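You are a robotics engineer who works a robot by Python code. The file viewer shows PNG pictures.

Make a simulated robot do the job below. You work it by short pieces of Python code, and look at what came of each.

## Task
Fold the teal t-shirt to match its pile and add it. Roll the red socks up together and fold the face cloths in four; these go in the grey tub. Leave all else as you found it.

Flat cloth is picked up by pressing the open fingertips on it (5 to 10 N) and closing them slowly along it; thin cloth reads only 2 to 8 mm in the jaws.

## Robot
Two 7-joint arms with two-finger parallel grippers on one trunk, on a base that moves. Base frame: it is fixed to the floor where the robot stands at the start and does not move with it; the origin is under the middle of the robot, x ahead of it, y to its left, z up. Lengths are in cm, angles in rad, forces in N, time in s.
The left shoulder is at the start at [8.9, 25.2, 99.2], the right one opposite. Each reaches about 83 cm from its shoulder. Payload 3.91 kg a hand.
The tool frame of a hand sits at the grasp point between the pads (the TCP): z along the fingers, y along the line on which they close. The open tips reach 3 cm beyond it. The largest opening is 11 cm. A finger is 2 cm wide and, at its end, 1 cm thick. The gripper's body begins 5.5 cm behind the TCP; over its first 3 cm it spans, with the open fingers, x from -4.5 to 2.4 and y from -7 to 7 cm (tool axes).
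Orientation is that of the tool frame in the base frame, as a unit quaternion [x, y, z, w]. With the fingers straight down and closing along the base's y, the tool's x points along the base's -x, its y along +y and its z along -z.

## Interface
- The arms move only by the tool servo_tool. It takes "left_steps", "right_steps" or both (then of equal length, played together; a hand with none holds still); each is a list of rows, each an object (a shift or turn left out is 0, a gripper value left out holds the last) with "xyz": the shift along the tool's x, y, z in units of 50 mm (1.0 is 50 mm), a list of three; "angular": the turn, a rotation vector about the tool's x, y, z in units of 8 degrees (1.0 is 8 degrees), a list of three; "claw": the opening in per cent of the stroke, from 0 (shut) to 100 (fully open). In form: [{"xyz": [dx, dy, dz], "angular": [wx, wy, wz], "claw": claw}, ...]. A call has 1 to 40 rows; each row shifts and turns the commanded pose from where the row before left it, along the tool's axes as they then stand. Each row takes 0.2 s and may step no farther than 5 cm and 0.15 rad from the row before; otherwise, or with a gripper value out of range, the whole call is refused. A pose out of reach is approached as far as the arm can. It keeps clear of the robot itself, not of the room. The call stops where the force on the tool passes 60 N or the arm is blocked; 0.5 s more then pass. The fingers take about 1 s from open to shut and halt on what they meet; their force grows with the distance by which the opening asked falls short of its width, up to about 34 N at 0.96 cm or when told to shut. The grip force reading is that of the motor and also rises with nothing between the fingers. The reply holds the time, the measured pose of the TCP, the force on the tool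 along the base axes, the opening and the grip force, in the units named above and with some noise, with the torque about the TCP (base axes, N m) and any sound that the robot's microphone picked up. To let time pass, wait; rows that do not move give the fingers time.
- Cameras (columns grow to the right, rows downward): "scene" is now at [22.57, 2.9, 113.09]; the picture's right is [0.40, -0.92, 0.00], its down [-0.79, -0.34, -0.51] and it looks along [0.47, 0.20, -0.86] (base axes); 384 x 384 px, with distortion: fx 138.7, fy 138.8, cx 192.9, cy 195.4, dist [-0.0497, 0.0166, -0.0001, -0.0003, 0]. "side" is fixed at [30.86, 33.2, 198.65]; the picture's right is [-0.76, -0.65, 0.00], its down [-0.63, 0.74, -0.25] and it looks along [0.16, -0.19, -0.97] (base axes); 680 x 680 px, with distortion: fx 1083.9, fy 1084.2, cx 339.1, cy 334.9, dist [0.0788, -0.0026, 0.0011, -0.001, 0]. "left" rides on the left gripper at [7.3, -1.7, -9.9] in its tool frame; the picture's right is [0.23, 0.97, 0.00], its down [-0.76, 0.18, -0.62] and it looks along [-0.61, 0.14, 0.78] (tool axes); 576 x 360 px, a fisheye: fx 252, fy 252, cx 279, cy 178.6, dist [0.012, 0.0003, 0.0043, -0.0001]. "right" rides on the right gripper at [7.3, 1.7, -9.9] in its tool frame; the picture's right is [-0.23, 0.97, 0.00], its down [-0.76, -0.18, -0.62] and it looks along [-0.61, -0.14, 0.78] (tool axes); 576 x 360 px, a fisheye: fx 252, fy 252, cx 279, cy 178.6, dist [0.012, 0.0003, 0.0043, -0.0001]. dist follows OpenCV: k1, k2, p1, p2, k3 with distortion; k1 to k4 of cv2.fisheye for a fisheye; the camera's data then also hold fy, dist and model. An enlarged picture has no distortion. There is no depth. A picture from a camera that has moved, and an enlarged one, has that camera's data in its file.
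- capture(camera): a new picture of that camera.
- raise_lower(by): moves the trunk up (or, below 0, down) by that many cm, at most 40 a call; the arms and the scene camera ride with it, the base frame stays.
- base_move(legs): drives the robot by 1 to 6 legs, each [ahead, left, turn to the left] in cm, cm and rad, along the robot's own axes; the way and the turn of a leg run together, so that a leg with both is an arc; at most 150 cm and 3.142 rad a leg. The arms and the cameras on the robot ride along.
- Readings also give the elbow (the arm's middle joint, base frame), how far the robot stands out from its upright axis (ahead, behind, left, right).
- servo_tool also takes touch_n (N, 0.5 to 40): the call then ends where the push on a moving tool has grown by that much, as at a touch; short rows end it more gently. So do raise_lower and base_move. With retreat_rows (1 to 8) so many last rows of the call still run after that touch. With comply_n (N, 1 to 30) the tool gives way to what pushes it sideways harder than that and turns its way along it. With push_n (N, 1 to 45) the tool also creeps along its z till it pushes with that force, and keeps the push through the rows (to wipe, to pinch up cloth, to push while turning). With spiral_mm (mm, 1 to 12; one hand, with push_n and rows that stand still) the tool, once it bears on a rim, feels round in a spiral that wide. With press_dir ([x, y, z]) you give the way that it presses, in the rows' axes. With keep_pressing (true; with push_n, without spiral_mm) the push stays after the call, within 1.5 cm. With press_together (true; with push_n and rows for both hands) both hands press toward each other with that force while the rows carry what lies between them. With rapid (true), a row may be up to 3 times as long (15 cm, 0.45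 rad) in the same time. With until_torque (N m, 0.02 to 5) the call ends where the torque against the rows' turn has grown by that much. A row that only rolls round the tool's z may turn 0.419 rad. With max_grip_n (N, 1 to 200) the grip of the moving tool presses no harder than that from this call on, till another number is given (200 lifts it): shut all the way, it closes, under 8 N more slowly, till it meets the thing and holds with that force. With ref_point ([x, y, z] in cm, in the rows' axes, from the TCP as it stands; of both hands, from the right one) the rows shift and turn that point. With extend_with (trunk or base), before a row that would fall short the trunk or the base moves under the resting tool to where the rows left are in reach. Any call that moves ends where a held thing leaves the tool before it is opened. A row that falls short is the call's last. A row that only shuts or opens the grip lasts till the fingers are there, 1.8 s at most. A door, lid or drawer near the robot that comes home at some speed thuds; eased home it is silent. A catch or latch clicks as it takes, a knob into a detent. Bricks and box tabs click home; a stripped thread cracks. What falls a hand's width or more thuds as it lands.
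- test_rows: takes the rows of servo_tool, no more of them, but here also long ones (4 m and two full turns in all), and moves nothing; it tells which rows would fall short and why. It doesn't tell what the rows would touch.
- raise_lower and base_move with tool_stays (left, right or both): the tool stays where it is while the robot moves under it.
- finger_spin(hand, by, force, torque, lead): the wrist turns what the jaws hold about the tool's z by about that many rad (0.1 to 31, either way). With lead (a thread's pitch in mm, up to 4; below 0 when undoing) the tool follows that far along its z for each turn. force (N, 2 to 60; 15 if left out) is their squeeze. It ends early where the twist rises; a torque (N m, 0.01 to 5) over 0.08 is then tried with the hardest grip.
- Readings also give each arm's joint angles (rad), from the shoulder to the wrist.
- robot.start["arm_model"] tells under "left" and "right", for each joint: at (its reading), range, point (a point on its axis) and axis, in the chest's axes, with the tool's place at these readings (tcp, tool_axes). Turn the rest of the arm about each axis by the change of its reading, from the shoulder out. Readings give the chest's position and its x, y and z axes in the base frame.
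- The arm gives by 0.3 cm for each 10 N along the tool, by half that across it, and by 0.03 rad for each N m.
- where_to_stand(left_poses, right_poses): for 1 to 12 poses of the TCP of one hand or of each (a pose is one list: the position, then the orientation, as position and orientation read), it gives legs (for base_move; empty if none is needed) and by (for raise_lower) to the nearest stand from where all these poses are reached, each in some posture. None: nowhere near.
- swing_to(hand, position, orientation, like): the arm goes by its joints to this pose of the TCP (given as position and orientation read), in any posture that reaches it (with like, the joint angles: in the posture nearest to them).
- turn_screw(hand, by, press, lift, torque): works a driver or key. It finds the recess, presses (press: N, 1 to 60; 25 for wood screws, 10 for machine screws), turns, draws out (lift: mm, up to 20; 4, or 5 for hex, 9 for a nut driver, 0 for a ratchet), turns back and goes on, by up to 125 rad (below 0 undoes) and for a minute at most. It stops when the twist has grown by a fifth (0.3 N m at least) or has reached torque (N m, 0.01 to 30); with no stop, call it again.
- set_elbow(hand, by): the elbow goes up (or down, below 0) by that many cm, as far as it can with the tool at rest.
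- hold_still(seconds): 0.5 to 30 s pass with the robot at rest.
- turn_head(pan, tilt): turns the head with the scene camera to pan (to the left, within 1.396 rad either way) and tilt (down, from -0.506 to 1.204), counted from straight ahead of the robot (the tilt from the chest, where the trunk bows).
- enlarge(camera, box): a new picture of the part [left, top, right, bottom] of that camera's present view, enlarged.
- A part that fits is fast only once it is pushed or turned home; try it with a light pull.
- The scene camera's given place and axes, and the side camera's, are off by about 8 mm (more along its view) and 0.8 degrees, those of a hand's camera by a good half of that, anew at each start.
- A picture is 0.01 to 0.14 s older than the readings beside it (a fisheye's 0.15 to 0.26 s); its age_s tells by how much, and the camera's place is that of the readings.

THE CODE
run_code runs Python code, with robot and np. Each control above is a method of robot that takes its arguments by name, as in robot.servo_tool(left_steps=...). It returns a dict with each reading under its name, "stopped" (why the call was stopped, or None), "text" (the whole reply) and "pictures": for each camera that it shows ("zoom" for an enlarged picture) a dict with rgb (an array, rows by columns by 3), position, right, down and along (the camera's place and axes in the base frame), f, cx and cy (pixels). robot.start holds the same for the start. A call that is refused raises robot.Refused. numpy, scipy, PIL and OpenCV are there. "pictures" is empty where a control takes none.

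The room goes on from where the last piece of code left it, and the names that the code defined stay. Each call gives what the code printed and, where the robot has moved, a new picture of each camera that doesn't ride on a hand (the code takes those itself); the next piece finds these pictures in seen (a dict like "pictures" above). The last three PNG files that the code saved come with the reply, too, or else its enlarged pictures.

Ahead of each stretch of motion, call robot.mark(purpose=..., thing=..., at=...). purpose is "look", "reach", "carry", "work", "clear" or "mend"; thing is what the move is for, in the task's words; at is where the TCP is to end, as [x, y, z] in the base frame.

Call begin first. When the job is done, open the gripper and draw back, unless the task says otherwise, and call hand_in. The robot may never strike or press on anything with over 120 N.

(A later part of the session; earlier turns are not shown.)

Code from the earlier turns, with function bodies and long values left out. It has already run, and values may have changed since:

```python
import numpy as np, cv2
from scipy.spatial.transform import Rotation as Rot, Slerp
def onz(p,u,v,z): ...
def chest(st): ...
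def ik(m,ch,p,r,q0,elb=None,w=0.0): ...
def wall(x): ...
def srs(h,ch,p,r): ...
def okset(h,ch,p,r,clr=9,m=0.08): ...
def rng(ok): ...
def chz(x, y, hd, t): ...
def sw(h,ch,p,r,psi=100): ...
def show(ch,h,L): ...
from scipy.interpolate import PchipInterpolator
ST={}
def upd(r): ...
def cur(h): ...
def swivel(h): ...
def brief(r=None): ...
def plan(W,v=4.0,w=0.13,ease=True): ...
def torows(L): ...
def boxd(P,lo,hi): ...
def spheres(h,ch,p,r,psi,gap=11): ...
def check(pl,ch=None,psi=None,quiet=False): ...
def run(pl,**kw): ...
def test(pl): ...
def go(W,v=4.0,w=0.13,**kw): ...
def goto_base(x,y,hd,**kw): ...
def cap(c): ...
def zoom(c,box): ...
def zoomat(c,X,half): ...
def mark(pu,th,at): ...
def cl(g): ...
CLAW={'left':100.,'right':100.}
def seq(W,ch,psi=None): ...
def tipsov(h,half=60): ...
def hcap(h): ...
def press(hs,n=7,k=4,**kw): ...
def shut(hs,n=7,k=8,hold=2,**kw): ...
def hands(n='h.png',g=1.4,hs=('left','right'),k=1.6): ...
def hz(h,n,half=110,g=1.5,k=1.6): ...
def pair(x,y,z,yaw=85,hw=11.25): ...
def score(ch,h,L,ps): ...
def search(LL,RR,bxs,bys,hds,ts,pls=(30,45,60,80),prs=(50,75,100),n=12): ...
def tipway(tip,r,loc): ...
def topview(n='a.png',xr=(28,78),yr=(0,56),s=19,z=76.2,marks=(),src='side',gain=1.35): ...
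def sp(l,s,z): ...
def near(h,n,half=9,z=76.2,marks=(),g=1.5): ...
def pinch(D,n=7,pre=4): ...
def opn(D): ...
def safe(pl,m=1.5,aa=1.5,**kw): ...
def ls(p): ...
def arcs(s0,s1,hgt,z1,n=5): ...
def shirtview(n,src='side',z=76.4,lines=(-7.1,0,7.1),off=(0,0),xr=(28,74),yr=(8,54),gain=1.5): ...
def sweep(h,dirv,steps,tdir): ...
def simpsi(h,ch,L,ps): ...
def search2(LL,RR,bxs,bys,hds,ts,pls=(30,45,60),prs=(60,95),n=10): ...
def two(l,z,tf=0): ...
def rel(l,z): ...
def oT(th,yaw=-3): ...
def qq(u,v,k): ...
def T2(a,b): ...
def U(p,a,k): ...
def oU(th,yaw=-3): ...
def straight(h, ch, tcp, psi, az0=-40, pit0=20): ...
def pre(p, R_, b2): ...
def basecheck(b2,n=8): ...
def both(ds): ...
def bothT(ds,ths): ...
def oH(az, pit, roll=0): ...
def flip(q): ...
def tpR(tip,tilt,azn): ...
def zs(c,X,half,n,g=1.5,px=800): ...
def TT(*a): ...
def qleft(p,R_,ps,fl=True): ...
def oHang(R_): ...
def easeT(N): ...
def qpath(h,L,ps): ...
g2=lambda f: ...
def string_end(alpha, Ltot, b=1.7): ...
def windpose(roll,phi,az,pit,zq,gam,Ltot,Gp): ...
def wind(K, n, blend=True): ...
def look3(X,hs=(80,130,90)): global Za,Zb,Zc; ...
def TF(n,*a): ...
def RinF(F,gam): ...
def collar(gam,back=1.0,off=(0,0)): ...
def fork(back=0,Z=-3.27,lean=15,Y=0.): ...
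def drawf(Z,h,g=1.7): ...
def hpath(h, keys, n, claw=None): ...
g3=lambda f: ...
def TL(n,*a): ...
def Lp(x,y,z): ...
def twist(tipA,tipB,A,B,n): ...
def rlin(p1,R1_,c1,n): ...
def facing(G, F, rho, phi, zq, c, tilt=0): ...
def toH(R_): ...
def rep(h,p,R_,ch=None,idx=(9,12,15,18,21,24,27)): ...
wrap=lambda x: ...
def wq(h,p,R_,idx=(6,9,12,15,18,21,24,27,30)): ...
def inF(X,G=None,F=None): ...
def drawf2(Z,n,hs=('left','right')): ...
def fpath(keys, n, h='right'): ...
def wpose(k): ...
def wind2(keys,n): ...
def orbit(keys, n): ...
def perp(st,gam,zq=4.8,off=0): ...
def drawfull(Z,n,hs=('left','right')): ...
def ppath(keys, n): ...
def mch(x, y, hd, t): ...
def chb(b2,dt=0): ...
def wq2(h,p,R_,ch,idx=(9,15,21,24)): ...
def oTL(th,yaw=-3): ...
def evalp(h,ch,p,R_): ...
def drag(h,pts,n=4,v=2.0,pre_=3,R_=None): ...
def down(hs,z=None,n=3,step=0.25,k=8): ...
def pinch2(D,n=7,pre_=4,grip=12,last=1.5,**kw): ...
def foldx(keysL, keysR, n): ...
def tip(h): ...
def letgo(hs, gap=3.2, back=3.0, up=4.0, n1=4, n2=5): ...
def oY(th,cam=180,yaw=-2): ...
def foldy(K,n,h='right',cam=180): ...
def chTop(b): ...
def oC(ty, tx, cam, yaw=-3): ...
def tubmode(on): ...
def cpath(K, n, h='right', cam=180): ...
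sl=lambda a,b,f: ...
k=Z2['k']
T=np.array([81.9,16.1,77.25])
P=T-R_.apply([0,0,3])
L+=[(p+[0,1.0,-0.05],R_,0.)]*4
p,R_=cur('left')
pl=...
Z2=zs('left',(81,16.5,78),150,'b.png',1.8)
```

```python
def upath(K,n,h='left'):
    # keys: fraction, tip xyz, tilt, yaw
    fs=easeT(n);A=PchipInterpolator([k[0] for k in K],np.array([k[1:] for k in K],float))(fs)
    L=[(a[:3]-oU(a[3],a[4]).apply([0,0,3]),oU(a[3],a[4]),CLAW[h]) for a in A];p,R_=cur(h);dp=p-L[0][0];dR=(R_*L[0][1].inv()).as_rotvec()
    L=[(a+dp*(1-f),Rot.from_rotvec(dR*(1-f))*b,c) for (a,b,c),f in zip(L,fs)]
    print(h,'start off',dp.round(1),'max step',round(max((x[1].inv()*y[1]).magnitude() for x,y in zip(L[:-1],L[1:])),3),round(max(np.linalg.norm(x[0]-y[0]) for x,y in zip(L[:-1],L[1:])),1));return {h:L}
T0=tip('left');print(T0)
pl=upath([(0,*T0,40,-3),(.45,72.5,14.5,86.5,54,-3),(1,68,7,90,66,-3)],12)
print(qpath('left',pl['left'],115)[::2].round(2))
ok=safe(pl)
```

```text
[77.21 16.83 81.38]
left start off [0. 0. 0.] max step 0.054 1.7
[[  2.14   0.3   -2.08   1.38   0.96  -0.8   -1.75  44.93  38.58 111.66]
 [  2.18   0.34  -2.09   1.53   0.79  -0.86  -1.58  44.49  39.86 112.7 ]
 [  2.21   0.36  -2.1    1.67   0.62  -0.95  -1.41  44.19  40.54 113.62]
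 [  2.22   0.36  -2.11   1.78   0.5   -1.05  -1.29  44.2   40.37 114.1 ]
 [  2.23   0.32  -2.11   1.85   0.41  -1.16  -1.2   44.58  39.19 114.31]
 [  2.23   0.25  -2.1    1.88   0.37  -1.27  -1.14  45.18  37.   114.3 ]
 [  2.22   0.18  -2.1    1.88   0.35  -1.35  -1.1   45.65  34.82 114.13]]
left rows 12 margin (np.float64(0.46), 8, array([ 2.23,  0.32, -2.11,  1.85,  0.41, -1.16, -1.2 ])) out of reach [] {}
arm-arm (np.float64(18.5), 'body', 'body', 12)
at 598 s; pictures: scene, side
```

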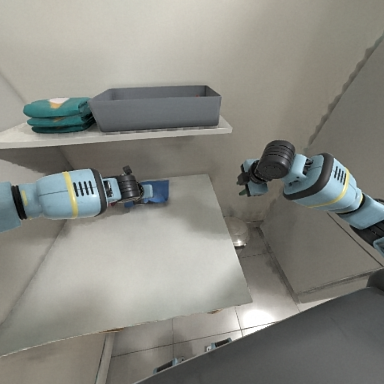

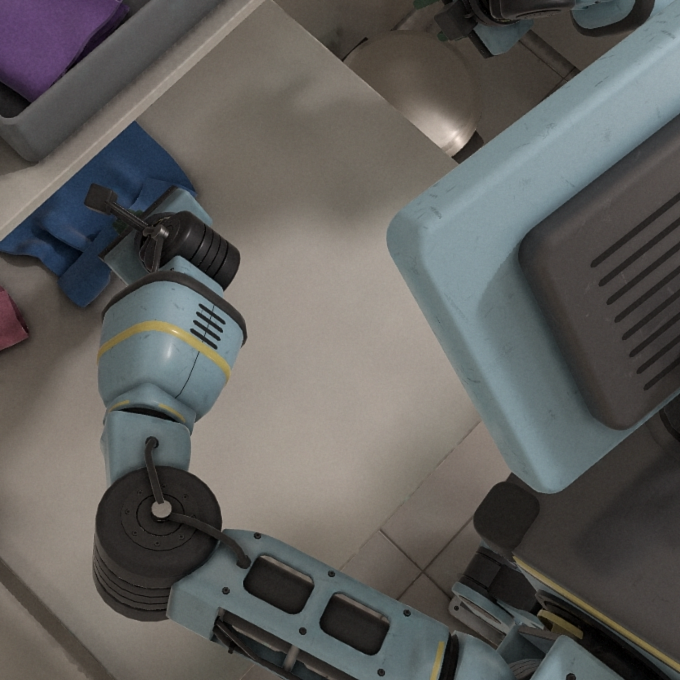

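```python
mark('work','face cloths',pl['left'][-1][0]);run(pl)
Z2=zs('left',(74,11,79),150,'b.png',1.6)
Z3=zs('right',(72,9,82),130,'c.png',1.4)
Z1=zs('side',(76,11,79),130,'a.png',1.6)
```

```text
l [65.18  7.13 91.2 ] z [ 0.91 -0.05 -0.4 ] F [-0.3  0.2 -0.6] gap 0.7 grip 25.6 E [ 45.5   36.3  111.38] sw 110 q [ 2.13  0.23 -2.    1.88  0.29 -1.38 -1.2 ]
r [ 63.   -22.96  91.95] z [ 0.47 -0.02 -0.88] F [0.  0.2 1.1] gap 3.35 grip 0.2 E [ 35.71 -45.19  98.81] sw 65 q [ 1.39  0.93 -0.78  2.06  0.89 -1.65 -0.62]
  > left joints allow a turn about the tool's z of: [1.92, -4.712]
  > stops so far: 2
at 601 s; pictures: scene, side, b.png, c.png, a.png
```

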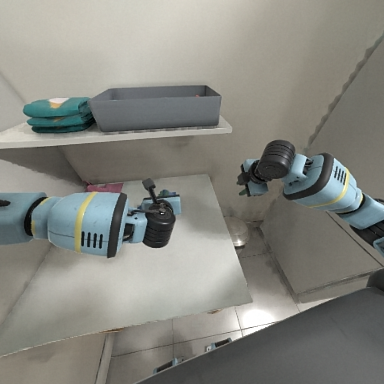

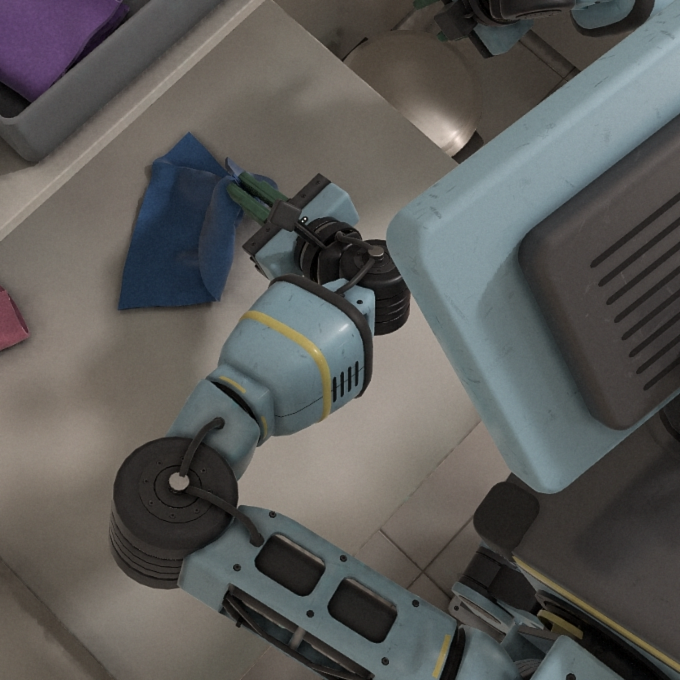

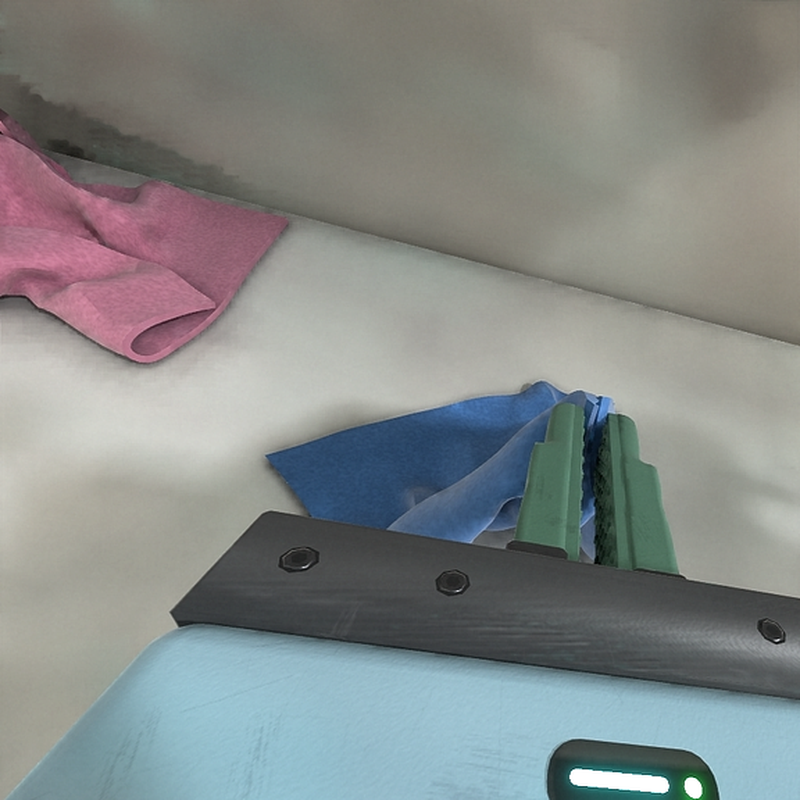

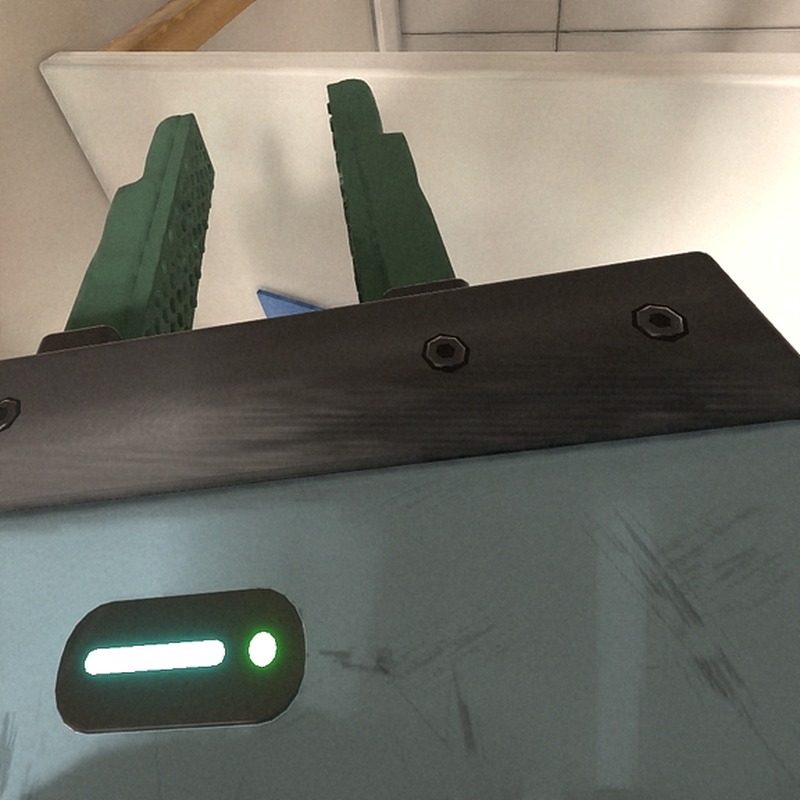

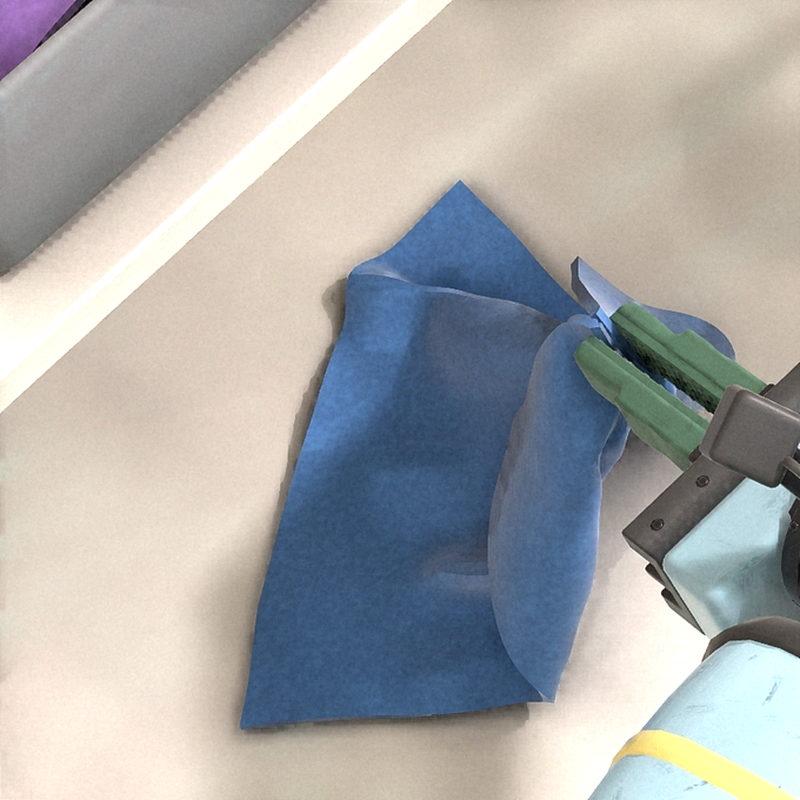

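```python
T0=tip('left');print(T0)
for E_,th,yw in[((57,1,80.5),66,5),((55,0,80.5),66,0),((53,0,80.5),62,0),((55,0,80.5),72,-3)]:
    pl=upath([(0,*T0,66,-3),(.5,(T0[0]+E_[0])/2,E_[1]+1.5,86,66,yw/2),(1,*E_,th,yw)],12)
    print(qpath('left',pl['left'],110)[-1].round(2));safe(pl)
```

```text
[67.92  6.97 89.99]
left start off [-0.  0. -0.] max step 0.021 1.6
[  1.99  -0.15  -2.19   1.82   0.38  -1.75  -0.84  45.49  23.68 106.25]
left rows 12 margin (np.float64(0.25), 12, array([ 1.99, -0.15, -2.19,  1.82,  0.38, -1.75, -0.84])) out of reach [] {'table': (4.5, 'body', 12)}
arm-arm (np.float64(14.1), 'body', 'body', 7)
left start off [-0.  0. -0.] max step 0.014 1.9
[  1.99  -0.16  -2.21   1.89   0.33  -1.75  -0.84  45.48  23.57 106.31]
left rows 12 margin (np.float64(0.24), 12, array([ 1.99, -0.16, -2.21,  1.89,  0.33, -1.75, -0.84])) out of reach [] {'table': (4.5, 'body', 12)}
arm-arm (np.float64(13.8), 'body', 'body', 6)
left start off [-0.  0. -0.] max step 0.019 2.0
[  2.02  -0.17  -2.19   1.94   0.41  -1.75  -0.82  45.54  23.22 107.26]
left rows 12 margin (np.float64(0.23), 12, array([ 2.02, -0.17, -2.19,  1.94,  0.41, -1.75, -0.82])) out of reach [] {'table': (5.2, 'body', 12)}
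arm-arm (np.float64(14.0), 'body', 'body', 5)
left start off [-0.  0. -0.] max step 0.028 1.9
[  1.95  -0.15  -2.26   1.89   0.18  -1.8   -0.85  45.29  23.85 104.88]
left rows 12 margin (np.float64(0.21), 12, array([ 1.95, -0.15, -2.26,  1.89,  0.18, -1.8 , -0.85])) out of reach [] {'table': (3.3, 'body', 12)}
arm-arm (np.float64(14.0), 'body', 'body', 6)
at 601 s; pictures: scene, side
```

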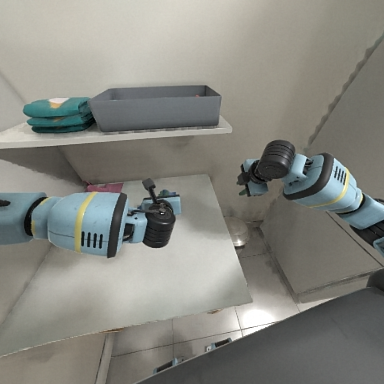

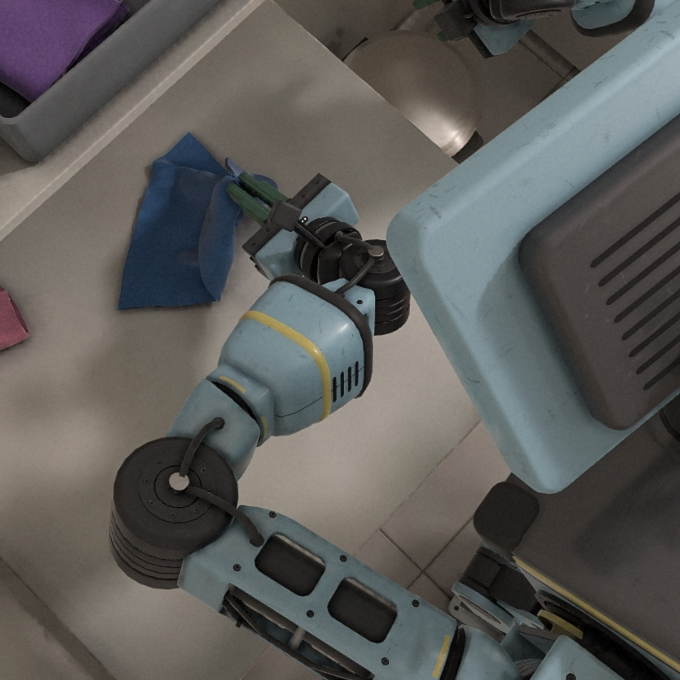

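```python
pl=upath([(0,*T0,66,-3),(.5,62,1.5,87,69,-3),(1,54,0,82,72,-3)],11)
if safe(pl):
    mark('work','face cloths',pl['left'][-1][0]);run(pl)
Z2=zs('left',(64,3,78),150,'b.png',1.4)
Z3=zs('right',(60,2,79),150,'c.png',1.2)
Z1=zs('side',(64,4,78),140,'a.png',1.6)
```

```text
left start off [-0.  0. -0.] max step 0.01 2.1
left rows 11 margin (np.float64(0.17), 11, array([ 1.98, -0.16, -2.24,  1.94,  0.21, -1.84, -0.85])) out of reach [] {'table': (4.8, 'body', 11)}
arm-arm (np.float64(14.1), 'body', 'body', 5)
l [51.12  0.22 82.92] z [ 0.95 -0.05 -0.31] F [-0.1  0.  -0.3] gap 0.7 grip 24.9 E [ 44.98  26.   102.52] sw 100 q [ 1.86 -0.08 -2.15  1.94  0.07 -1.86 -0.99]
r [ 63.   -22.97  91.95] z [ 0.47 -0.02 -0.88] F [-0.1  0.3  1.3] gap 3.35 grip 0.0 E [ 35.6  -45.19  98.89] sw 65 q [ 1.38  0.93 -0.78  2.06  0.88 -1.65 -0.62]
  > left joints allow a turn about the tool's z of: [0.873, -5.236]
  > stops so far: 2
at 604 s; pictures: scene, side, b.png, c.png, a.png
```

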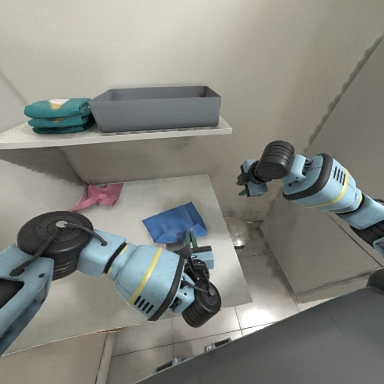

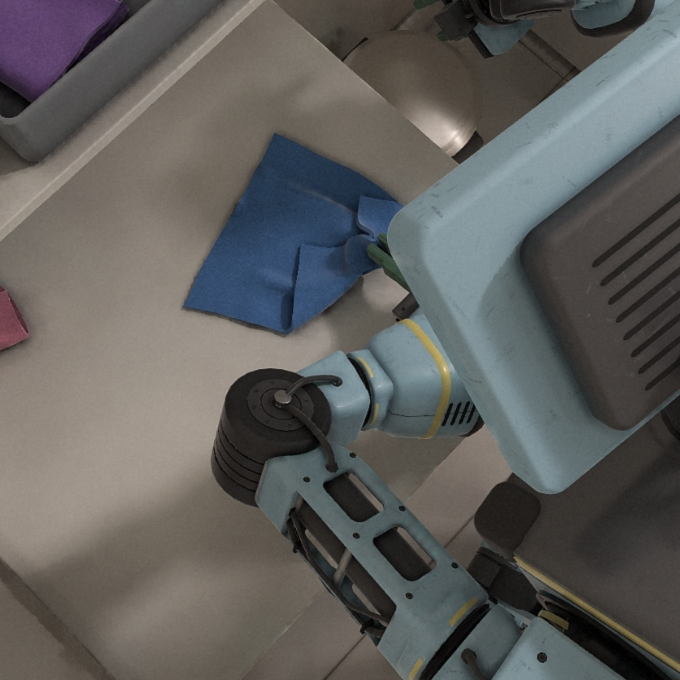

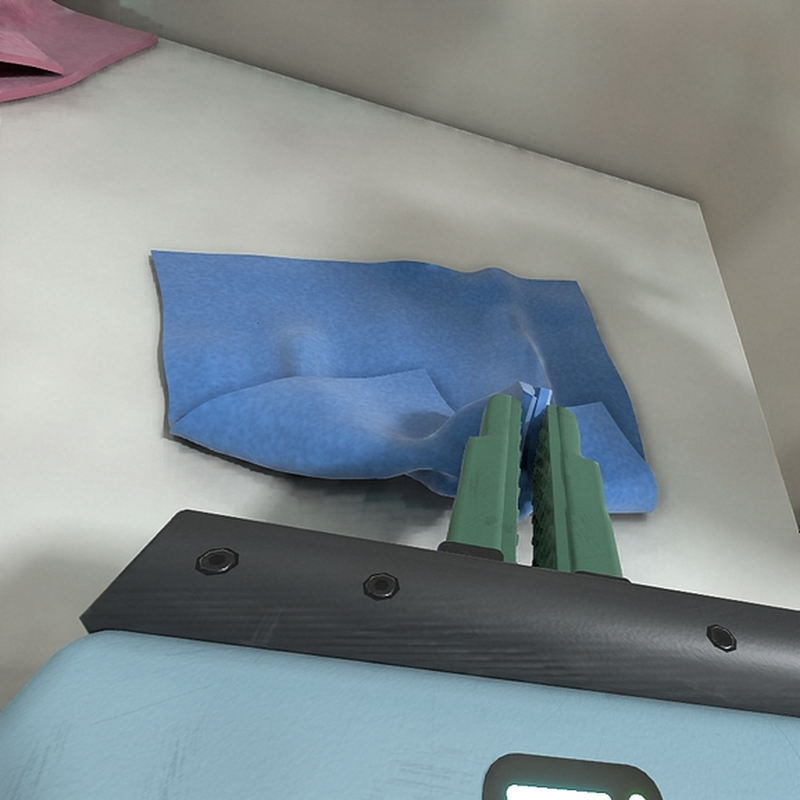

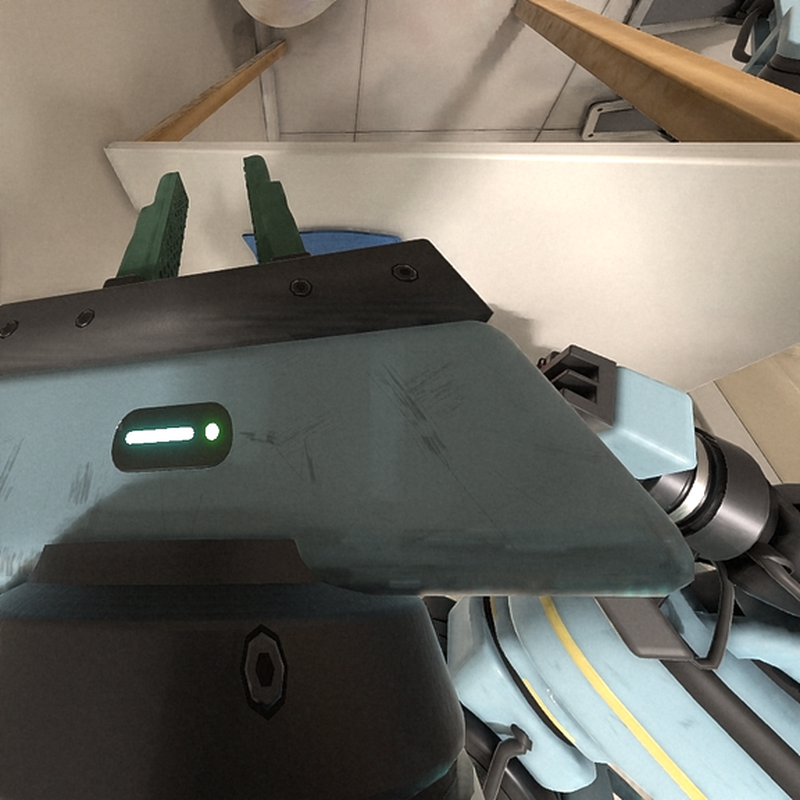

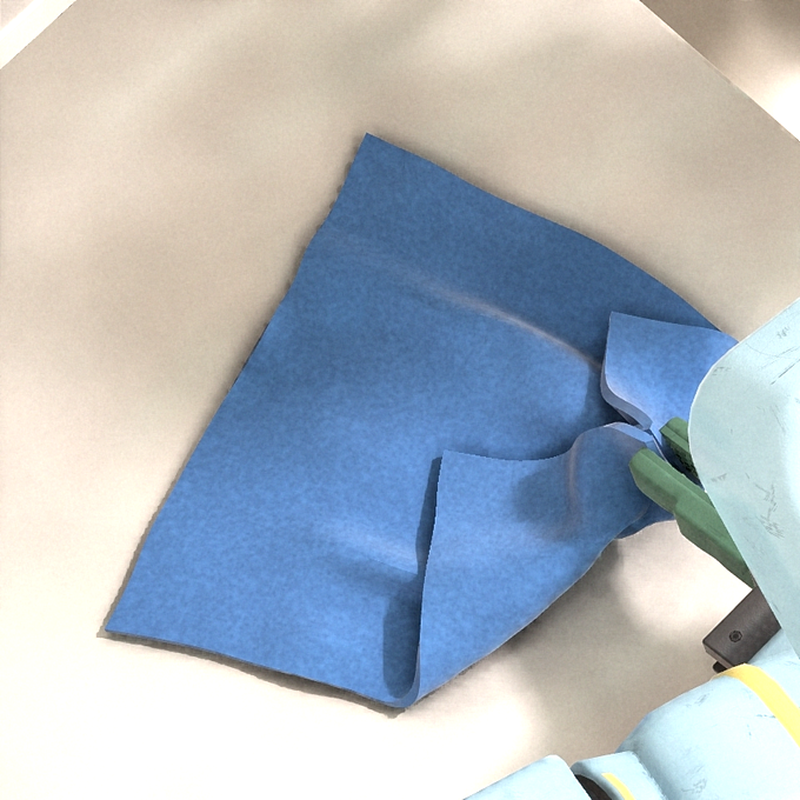

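```python
k=Z1['k']
for nm,uv in[('FR',(368,133)),('FL',(105,630))]: print(nm,onz(Z1,uv[0]/k,uv[1]/k,76.3).round(1))
T0=tip('left')
pl=upath([(0,*T0,72,-3),(1,49.5,-2,79,52,-3)],7)
print(qpath('left',pl['left'],105)[-1].round(2));ok=safe(pl)
```

```text
FR [73.5 -4.6 76.3]
FL [67.1 18.9 76.3]
left start off [-0. -0. -0.] max step 0.059 0.8
[  1.98  -0.17  -2.12   1.97   0.52  -1.68  -0.88  45.39  22.98 106.63]
left rows 7 margin (np.float64(0.14), 0, array([ 1.86, -0.08, -2.15,  1.94,  0.07, -1.86, -1.  ])) out of reach [] {'table': (4.8, 'body', 0)}
arm-arm (np.float64(18.1), 'body', 'body', 4)
at 604 s; pictures: scene, side
```

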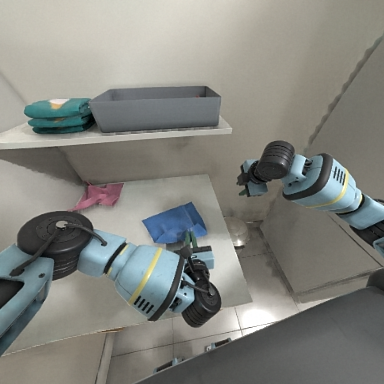

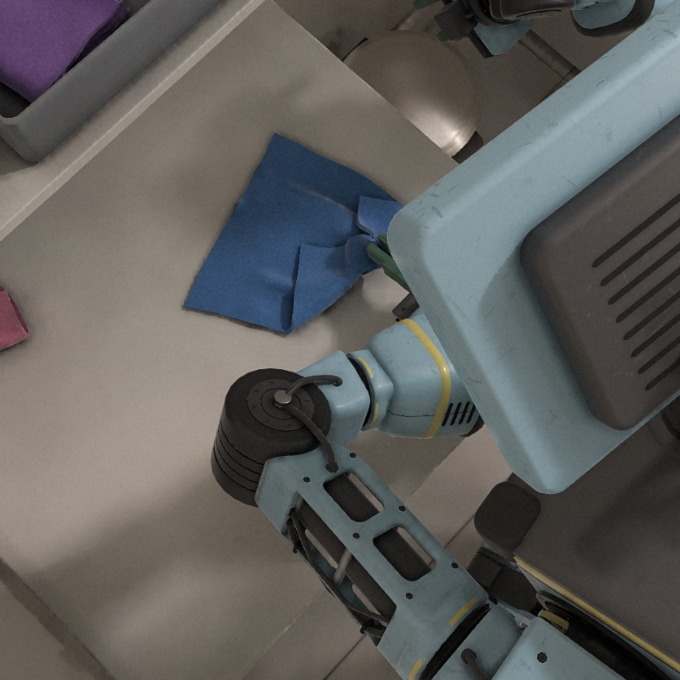

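```python
mark('work','face cloths',pl['left'][-1][0]);run(pl)
Zs=zs('side',(61,3,77),140,'a.png',1.6)
p,R_=cur('left')
L=[(p,R_,0.),(p+[-0.2,0,0.1],R_,cl(2.2)),(p+[-0.6,0,0.6],R_,cl(3.6)),(p+[-0.9,0.1,2.0],oU(48),cl(3.6)),(p+[-0.5,0.6,4.2],oU(42),cl(3.5))]
mark('clear','face cloths',L[-1][0])
if safe({'left':L}): run({'left':L})
Z1=zs('side',(61,3,77),140,'a.png',1.6)
```

```text
l [47.22 -1.92 80.84] z [ 0.79 -0.04 -0.62] F [-0.3  0.  -0.1] gap 0.7 grip 24.6 E [ 44.61  25.8  101.2 ] sw 90 q [ 1.81 -0.08 -1.99  1.97  0.37 -1.77 -1.08]
r [ 63.   -22.96  91.97] z [ 0.47 -0.02 -0.88] F [-0.1  0.1  1.3] gap 3.35 grip 0.1 E [ 35.61 -45.19  98.82] sw 65 q [ 1.39  0.93 -0.78  2.06  0.88 -1.65 -0.62]
  > left joints allow a turn about the tool's z of: [1.047, -4.189]
  > stops so far: 2
left rows 4 margin (np.float64(0.21), 2, array([ 1.81, -0.08, -1.98,  1.99,  0.37, -1.8 , -1.09])) out of reach [] {'table': (5.5, 'body', 0)}
arm-arm (np.float64(16.1), 'body', 'body', 4)
l [46.69 -1.26 85.05] z [ 0.67 -0.04 -0.74] F [-0.3  0.  -0.1] gap 3.48 grip 0.0 E [ 45.3   27.99 103.21] sw 85 q [ 1.86 -0.01 -1.81  2.06  0.59 -1.76 -1.18]
r [ 62.99 -22.98  91.93] z [ 0.47 -0.02 -0.88] F [-0.1  0.2  1.4] gap 3.35 grip 0.0 E [ 35.61 -45.19  98.82] sw 65 q [ 1.39  0.93 -0.78  2.06  0.88 -1.65 -0.62]
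  > left joints allow a turn about the tool's z of: [1.745, -3.84]
  > stops so far: 2
at 607 s; pictures: scene, side, a.png
```

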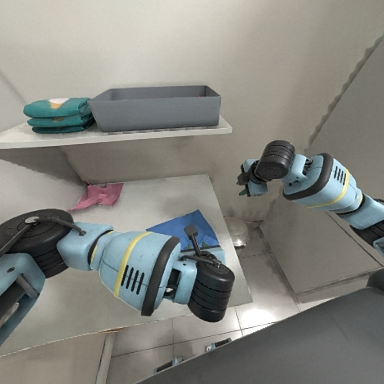

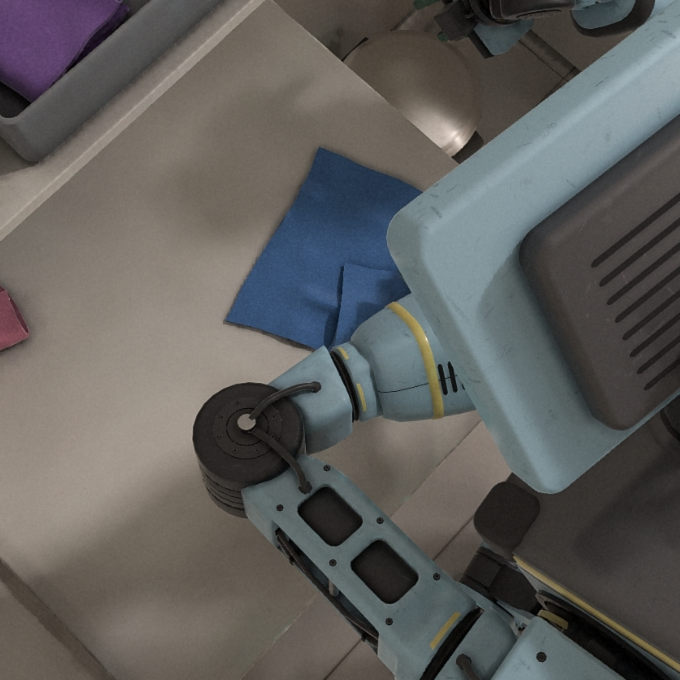

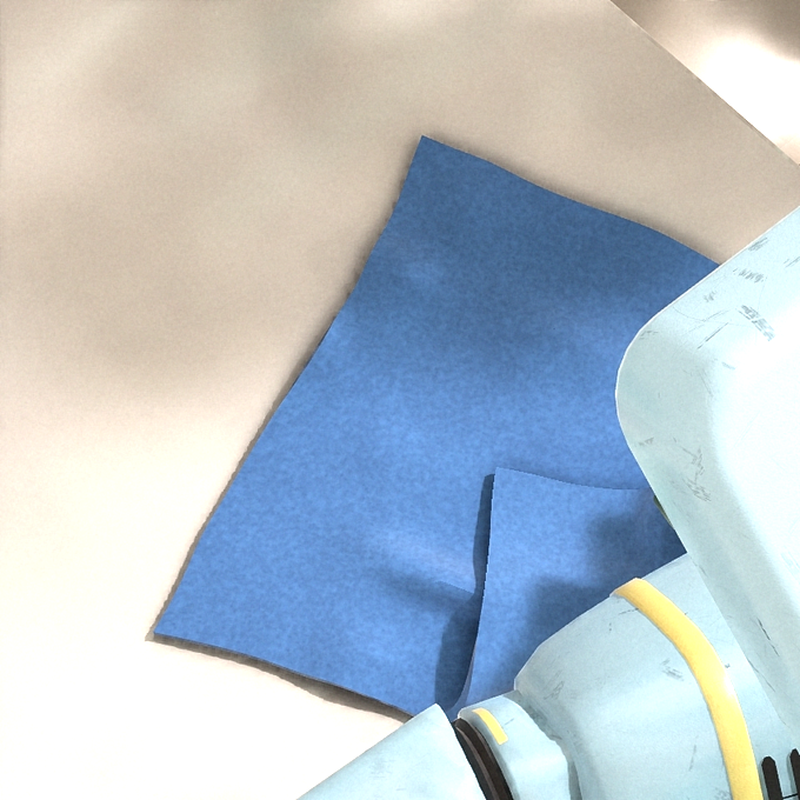

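```python
k=Z1['k']
FR=onz(Z1,423/k,135/k,76.3);FL=onz(Z1,153/k,633/k,76.3);print(FR,FL,np.linalg.norm(FR-FL))
e=(FL-FR)/np.linalg.norm(FL-FR);nx=np.array([e[1],-e[0],0]);yw=np.degrees(np.arctan2(nx[1],nx[0]));print('yaw',yw)
FRr=FR-[0.35,0.6,0];FLl=FL-[0.35,-0.3,0]
GR=FRr+2.0*e-nx*(3.3/2+0.5);GL=FLl-2.0*e-nx*(3.3/2+0.5)
GR[2]=GL[2]=81.5
pl=plan({'left':[((54,8,86),sl(cur('left')[1],oTL(0,yw),0.6),cl(3.3)),(GL,oTL(0,yw),cl(3.3))],
         'right':[((65,-15,88),sl(cur('right')[1],oT(0,yw),0.6),cl(3.3)),(GR,oT(0,yw),cl(3.3))]},v=3.0,w=0.125)
print(GL,GR);print(qpath('left',pl['left'],95)[-1].round(2),qpath('right',pl['right'],65)[-1].round(2))
ok=safe(pl,psi={'left':100,'right':70})
```

```text
[68.19 -6.79 76.3 ] [62.25 16.98 76.3 ] 24.500595204165588
yaw 14.029452867117264
[60.3  14.82 81.5 ] [65.27 -5.97 81.5 ]
[  1.97   0.37  -1.74   1.51   1.48  -1.36  -0.22  44.15  40.28 107.09] [  1.61   0.39  -1.16   1.41   1.11  -1.7   -0.86  45.51 -29.51  97.79]
left rows 17 margin (np.float64(0.34), 0, array([ 2.04, -0.06, -1.93,  2.06,  0.72, -1.64, -1.03])) out of reach [] {}
right rows 17 margin (np.float64(0.33), 12, array([ 1.66,  0.63, -1.15,  1.66,  1.14, -1.67, -0.75])) out of reach [] {'shelf': (2.8, 'wrist', 14)}
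arm-arm (np.float64(9.4), 'wrist', 'wrist', 17)
at 607 s; pictures: scene, side
```

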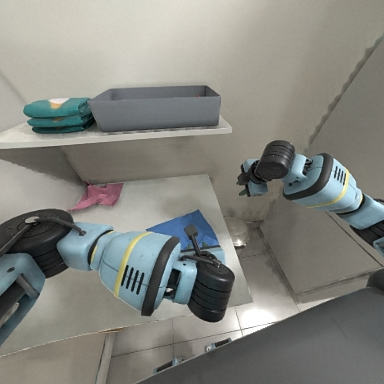

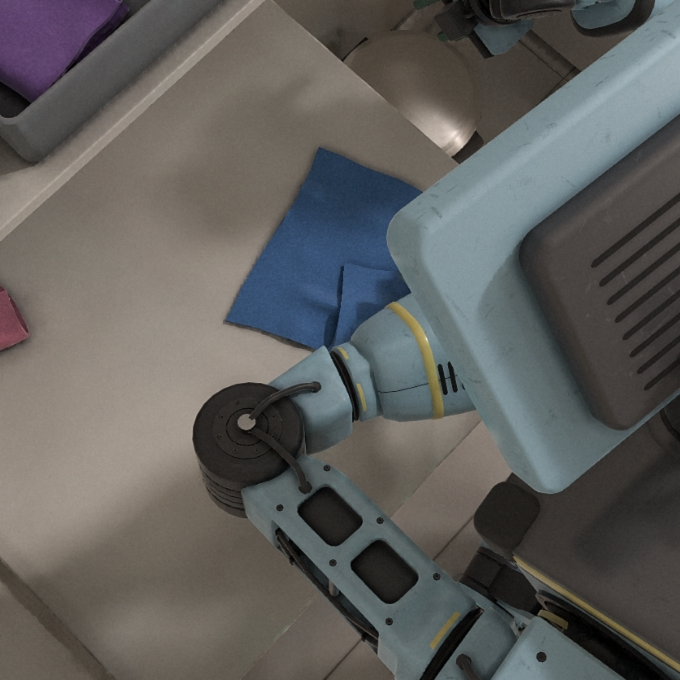

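```python
pl=plan({'left':[((54,8,86),sl(cur('left')[1],oTL(0,yw),0.6),cl(3.3)),(GL,oTL(0,yw),cl(3.3))],
         'right':[((63.5,-15,86.5),sl(cur('right')[1],oT(0,yw),0.55),cl(3.3)),(GR,oT(0,yw),cl(3.3))]},v=3.0,w=0.125)
if safe(pl,psi={'left':100,'right':70}):
    mark('reach','face cloths',GL);run(pl)
    ZL=zs('left',GL-[0,0,5],110,'b.png',1.3);ZR=zs('right',GR-[0,0,5],110,'c.png',1.3)
```

```text
left rows 17 margin (np.float64(0.34), 0, array([ 2.04, -0.06, -1.93,  2.06,  0.72, -1.64, -1.03])) out of reach [] {}
right rows 17 margin (np.float64(0.35), 12, array([ 1.62,  0.65, -1.15,  1.73,  1.1 , -1.65, -0.71])) out of reach [] {'shelf': (3.7, 'wrist', 16)}
arm-arm (np.float64(9.4), 'wrist', 'wrist', 17)
l [60.29 14.84 81.48] z [-0.  0. -1.] F [-0.4 -0.2  0.2] gap 3.48 grip 0.1 E [42.2  39.68 99.09] sw 70 q [ 1.67  0.35 -1.31  1.51  1.18 -1.66 -0.29]
r [65.26 -5.96 81.41] z [-0. -0. -1.] F [0.1 0.  1.1] gap 3.35 grip 0.0 E [ 44.7  -28.42  95.71] sw 55 q [ 1.53  0.35 -1.03  1.41  1.   -1.78 -0.9 ]
  > left joints allow a turn about the tool's z of: [2.793, -3.491]
  > right joints allow a turn about the tool's z of: [4.014, -2.094]
  > stops so far: 2
at 611 s; pictures: scene, side, b.png, c.png
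```

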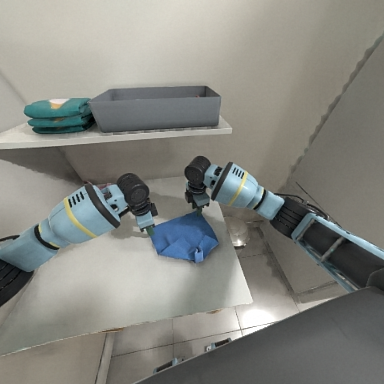

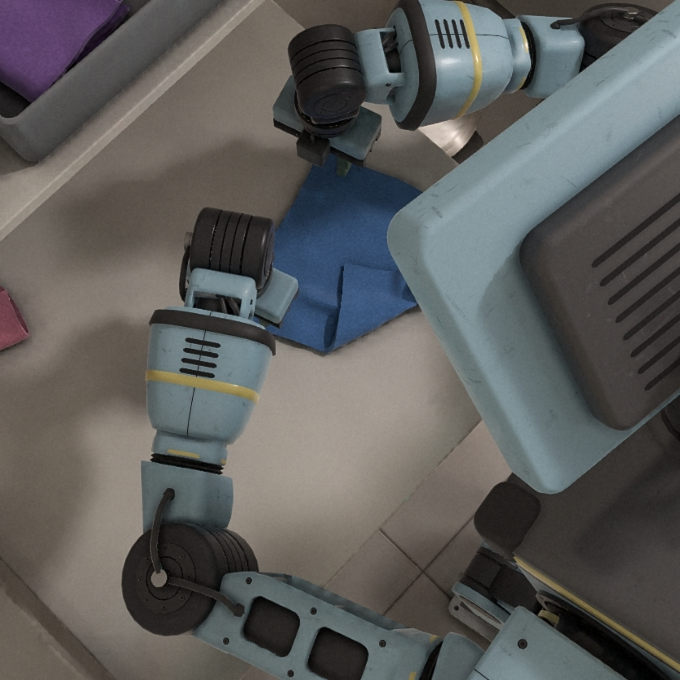

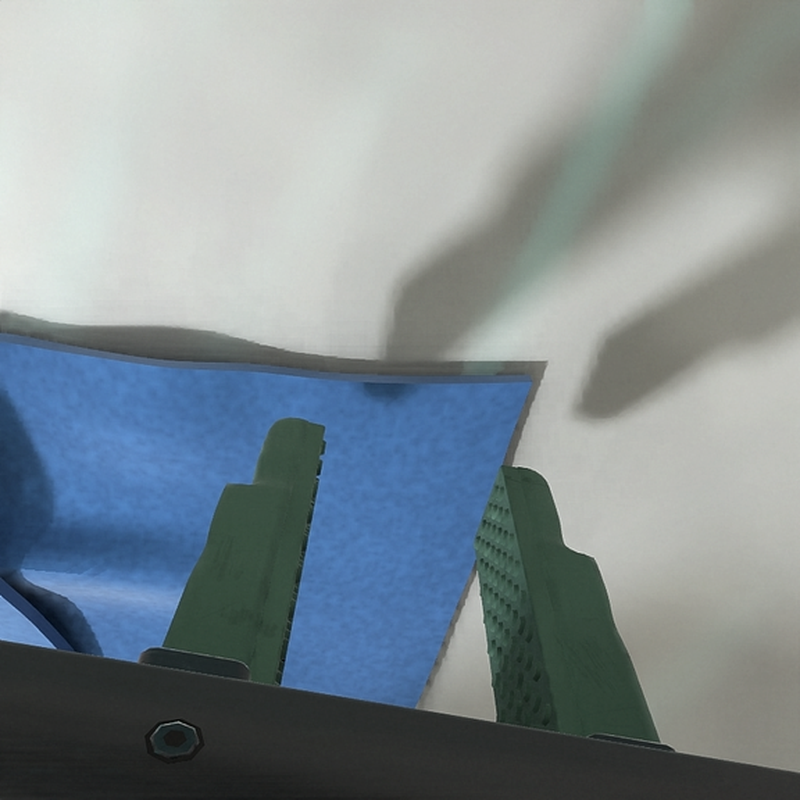

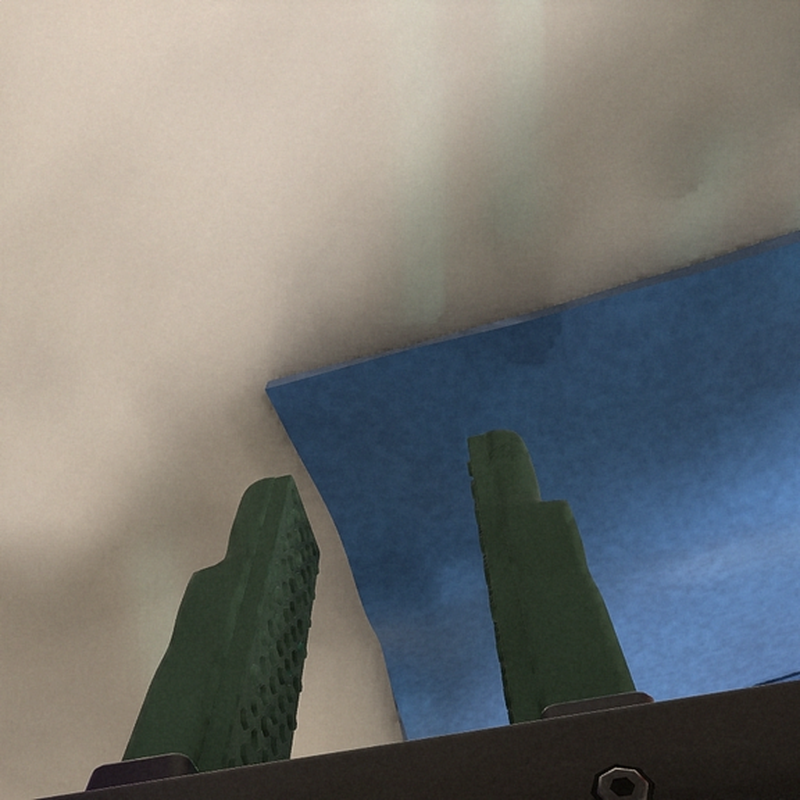

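```python
def hfix(Z,h):
    Z=dict(Z);return Z
cL=onz(ZL,531/ZL['k'],382/ZL['k'],76.4);eL=onz(ZL,476/ZL['k'],555/ZL['k'],76.3)
cR=onz(ZR,267/ZR['k'],388/ZR['k'],76.5);eR=onz(ZR,340/ZR['k'],535/ZR['k'],76.5)
print(cL,eL,cR,eR)
for h,c,ed in(('left',cL,eL),('right',cR,eR)):
    p=cur(h)[0];print(h,'corner rel: along nx',round((c-p)@nx,2),'along e',round((c-p)@e,2),'edge pt',round((ed-p)@nx,2),round((ed-p)@e,2))
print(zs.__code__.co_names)
```

```text
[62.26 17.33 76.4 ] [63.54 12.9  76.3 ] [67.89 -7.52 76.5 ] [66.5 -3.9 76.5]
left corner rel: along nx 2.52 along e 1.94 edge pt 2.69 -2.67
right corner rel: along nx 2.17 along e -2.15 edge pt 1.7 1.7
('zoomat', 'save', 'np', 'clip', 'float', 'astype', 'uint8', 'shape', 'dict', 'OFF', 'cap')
at 611 s; pictures: none, as the robot has not moved
```

```python
pL=cur('left')[0]+0.35*nx;pL[2]=79.15;pR=cur('right')[0]-0.2*nx;pR[2]=79.45
pl=plan({'left':[(pL+[0,0,0.8],oTL(0,yw),None),(pL,None,None)],'right':[(pR+[0,0,0.8],oT(0,yw),None),(pR,None,None)]},v=[1.0,0.4])
mark('reach','face cloths',pL);r=run(pl)
mark('work','face cloths',pL);r=pinch2({'left':-1,'right':1},grip=24)
ZL=zs('left',tip('left'),110,'b.png',1.3);ZR=zs('right',tip('right'),110,'c.png',1.5)
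```

```text
l [60.6  14.98 79.25] z [-0. -0. -1.] F [-0.2  0.1  2. ] gap 3.27 grip 0.0 E [42.  39.7 98.4] sw 70 q [ 1.66  0.35 -1.34  1.48  1.18 -1.6  -0.31]
r [65.09 -6.02 79.46] z [ 0.  0. -1.] F [0.  0.3 1. ] gap 3.05 grip 0.1 E [ 44.3  -28.6   94.79] sw 60 q [ 1.5   0.36 -1.03  1.4   0.98 -1.74 -0.91]
  > left joints allow a turn about the tool's z of: [2.618, -3.665]
  > right joints allow a turn about the tool's z of: [4.189, -2.094]
  > stops so far: 2
l [59.41 14.64 79.19] z [ 0.01 -0.   -1.  ] F [ 1.4 -0.7  6. ] gap 0.43 grip 20.6 E [41.7  40.1  97.99] sw 70 q [ 1.64  0.36 -1.35  1.53  1.16 -1.61 -0.28]
r [64.02 -6.3  79.25] z [ 0.    0.01 -1.  ] F [1.3 1.5 7.9] gap 0.3 grip 21.1 E [ 43.69 -29.4   94.3 ] sw 60 q [ 1.48  0.38 -1.03  1.46  0.98 -1.75 -0.89]
  > left joints allow a turn about the tool's z of: [2.793, -3.665]
  > right joints allow a turn about the tool's z of: [4.189, -2.269]
  > stops so far: 2
at 616 s; pictures: scene, side, b.png, c.png
```

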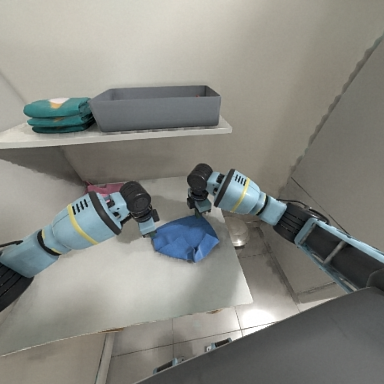

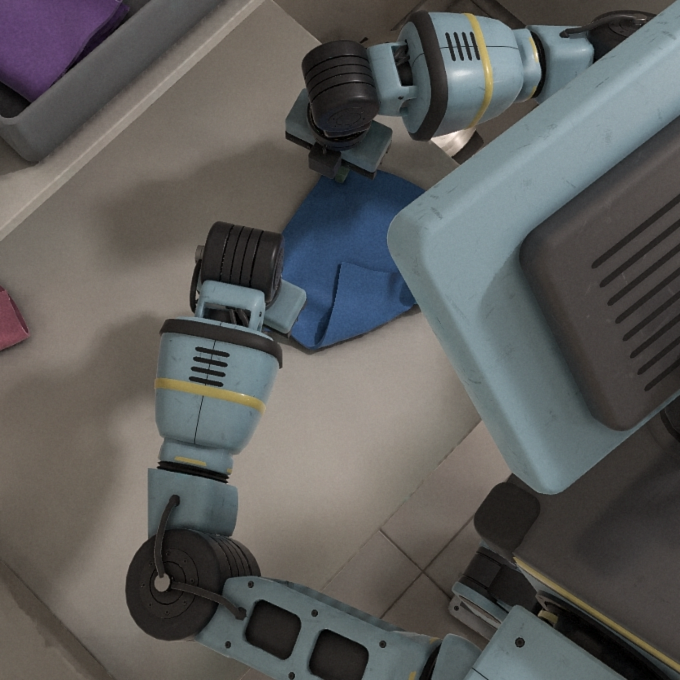

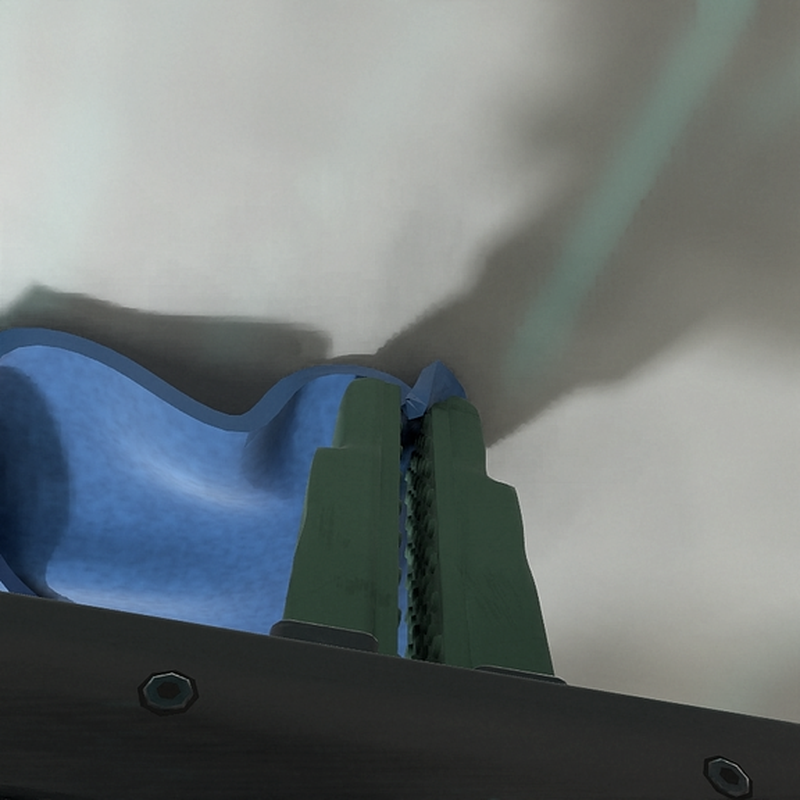

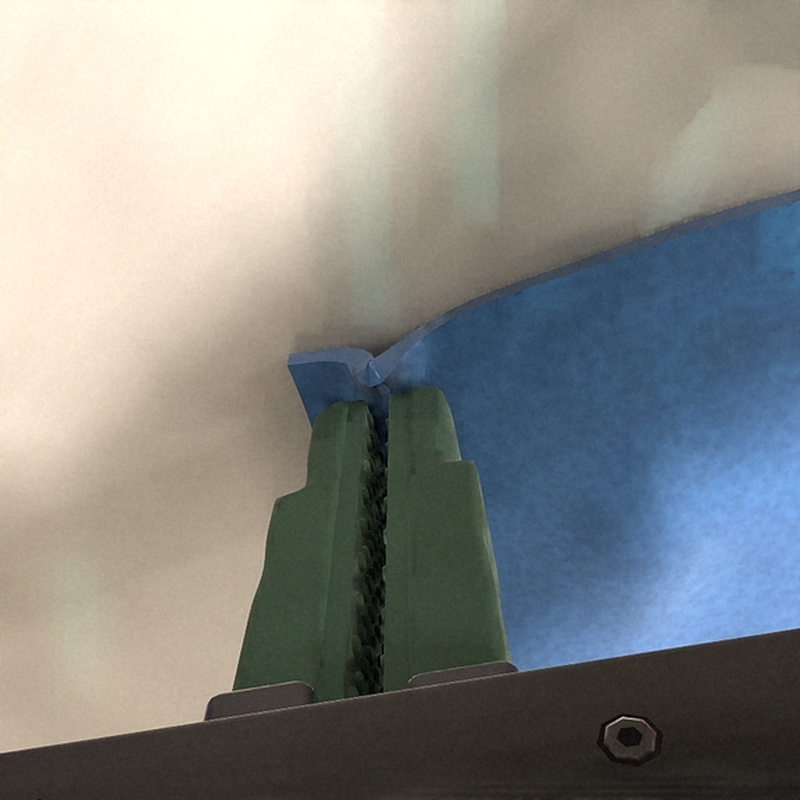

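```python
ch=chest(ST);print(robot.start['arm_model']['right']['range'],robot.start['arm_model']['left']['range'])
for x in(53,56,59):
    for th in(15,30,45,60):
        print(x,th,'L',evalp('left',ch,np.array([x,9.7,103])-oTL(th).apply([0,0,3]),oTL(th)),'| R',evalp('right',ch,np.array([x,-11.7,103])-oT(th).apply([0,0,3]),oT(th)))
```

```text
[[-1.15192, 2.96706], [-0.40143, 2.56563], [-2.56563, 2.56563], [0.03491, 2.51327], [-2.86234, 2.86234], [-2.00713, 2.00713], [-3.00197, 3.00197]] [[-1.15192, 2.96706], [-0.40143, 2.56563], [-2.56563, 2.56563], [0.03491, 2.51327], [-2.86234, 2.86234], [-2.00713, 2.00713], [-3.00197, 3.00197]]
53 15 L d41 Ey40 80..130 | R d35 Ey0 80..110
53 30 L d36 Ey41 80..125 | R d30 Ey0 80..110
53 45 L d31 Ey40 85..130 | R d24 Ey0 -
53 60 L d28 Ey39 - | R d21 Ey0 -
56 15 L d44 Ey39 80..130 | R d38 Ey0 80..115
56 30 L d38 Ey41 75..130 | R d32 Ey0 80..115
56 45 L d34 Ey41 80..130 | R d27 Ey0 -
56 60 L d30 Ey40 85..135 | R d23 Ey0 -
59 15 L d46 Ey38 75..135 | R d40 Ey0 75..115
59 30 L d41 Ey40 75..130 | R d35 Ey0 75..115
59 45 L d36 Ey41 75..130 | R d30 Ey0 75..115
59 60 L d32 Ey41 70..135 | R d26 Ey0 -
at 616 s; pictures: none, as the robot has not moved
```

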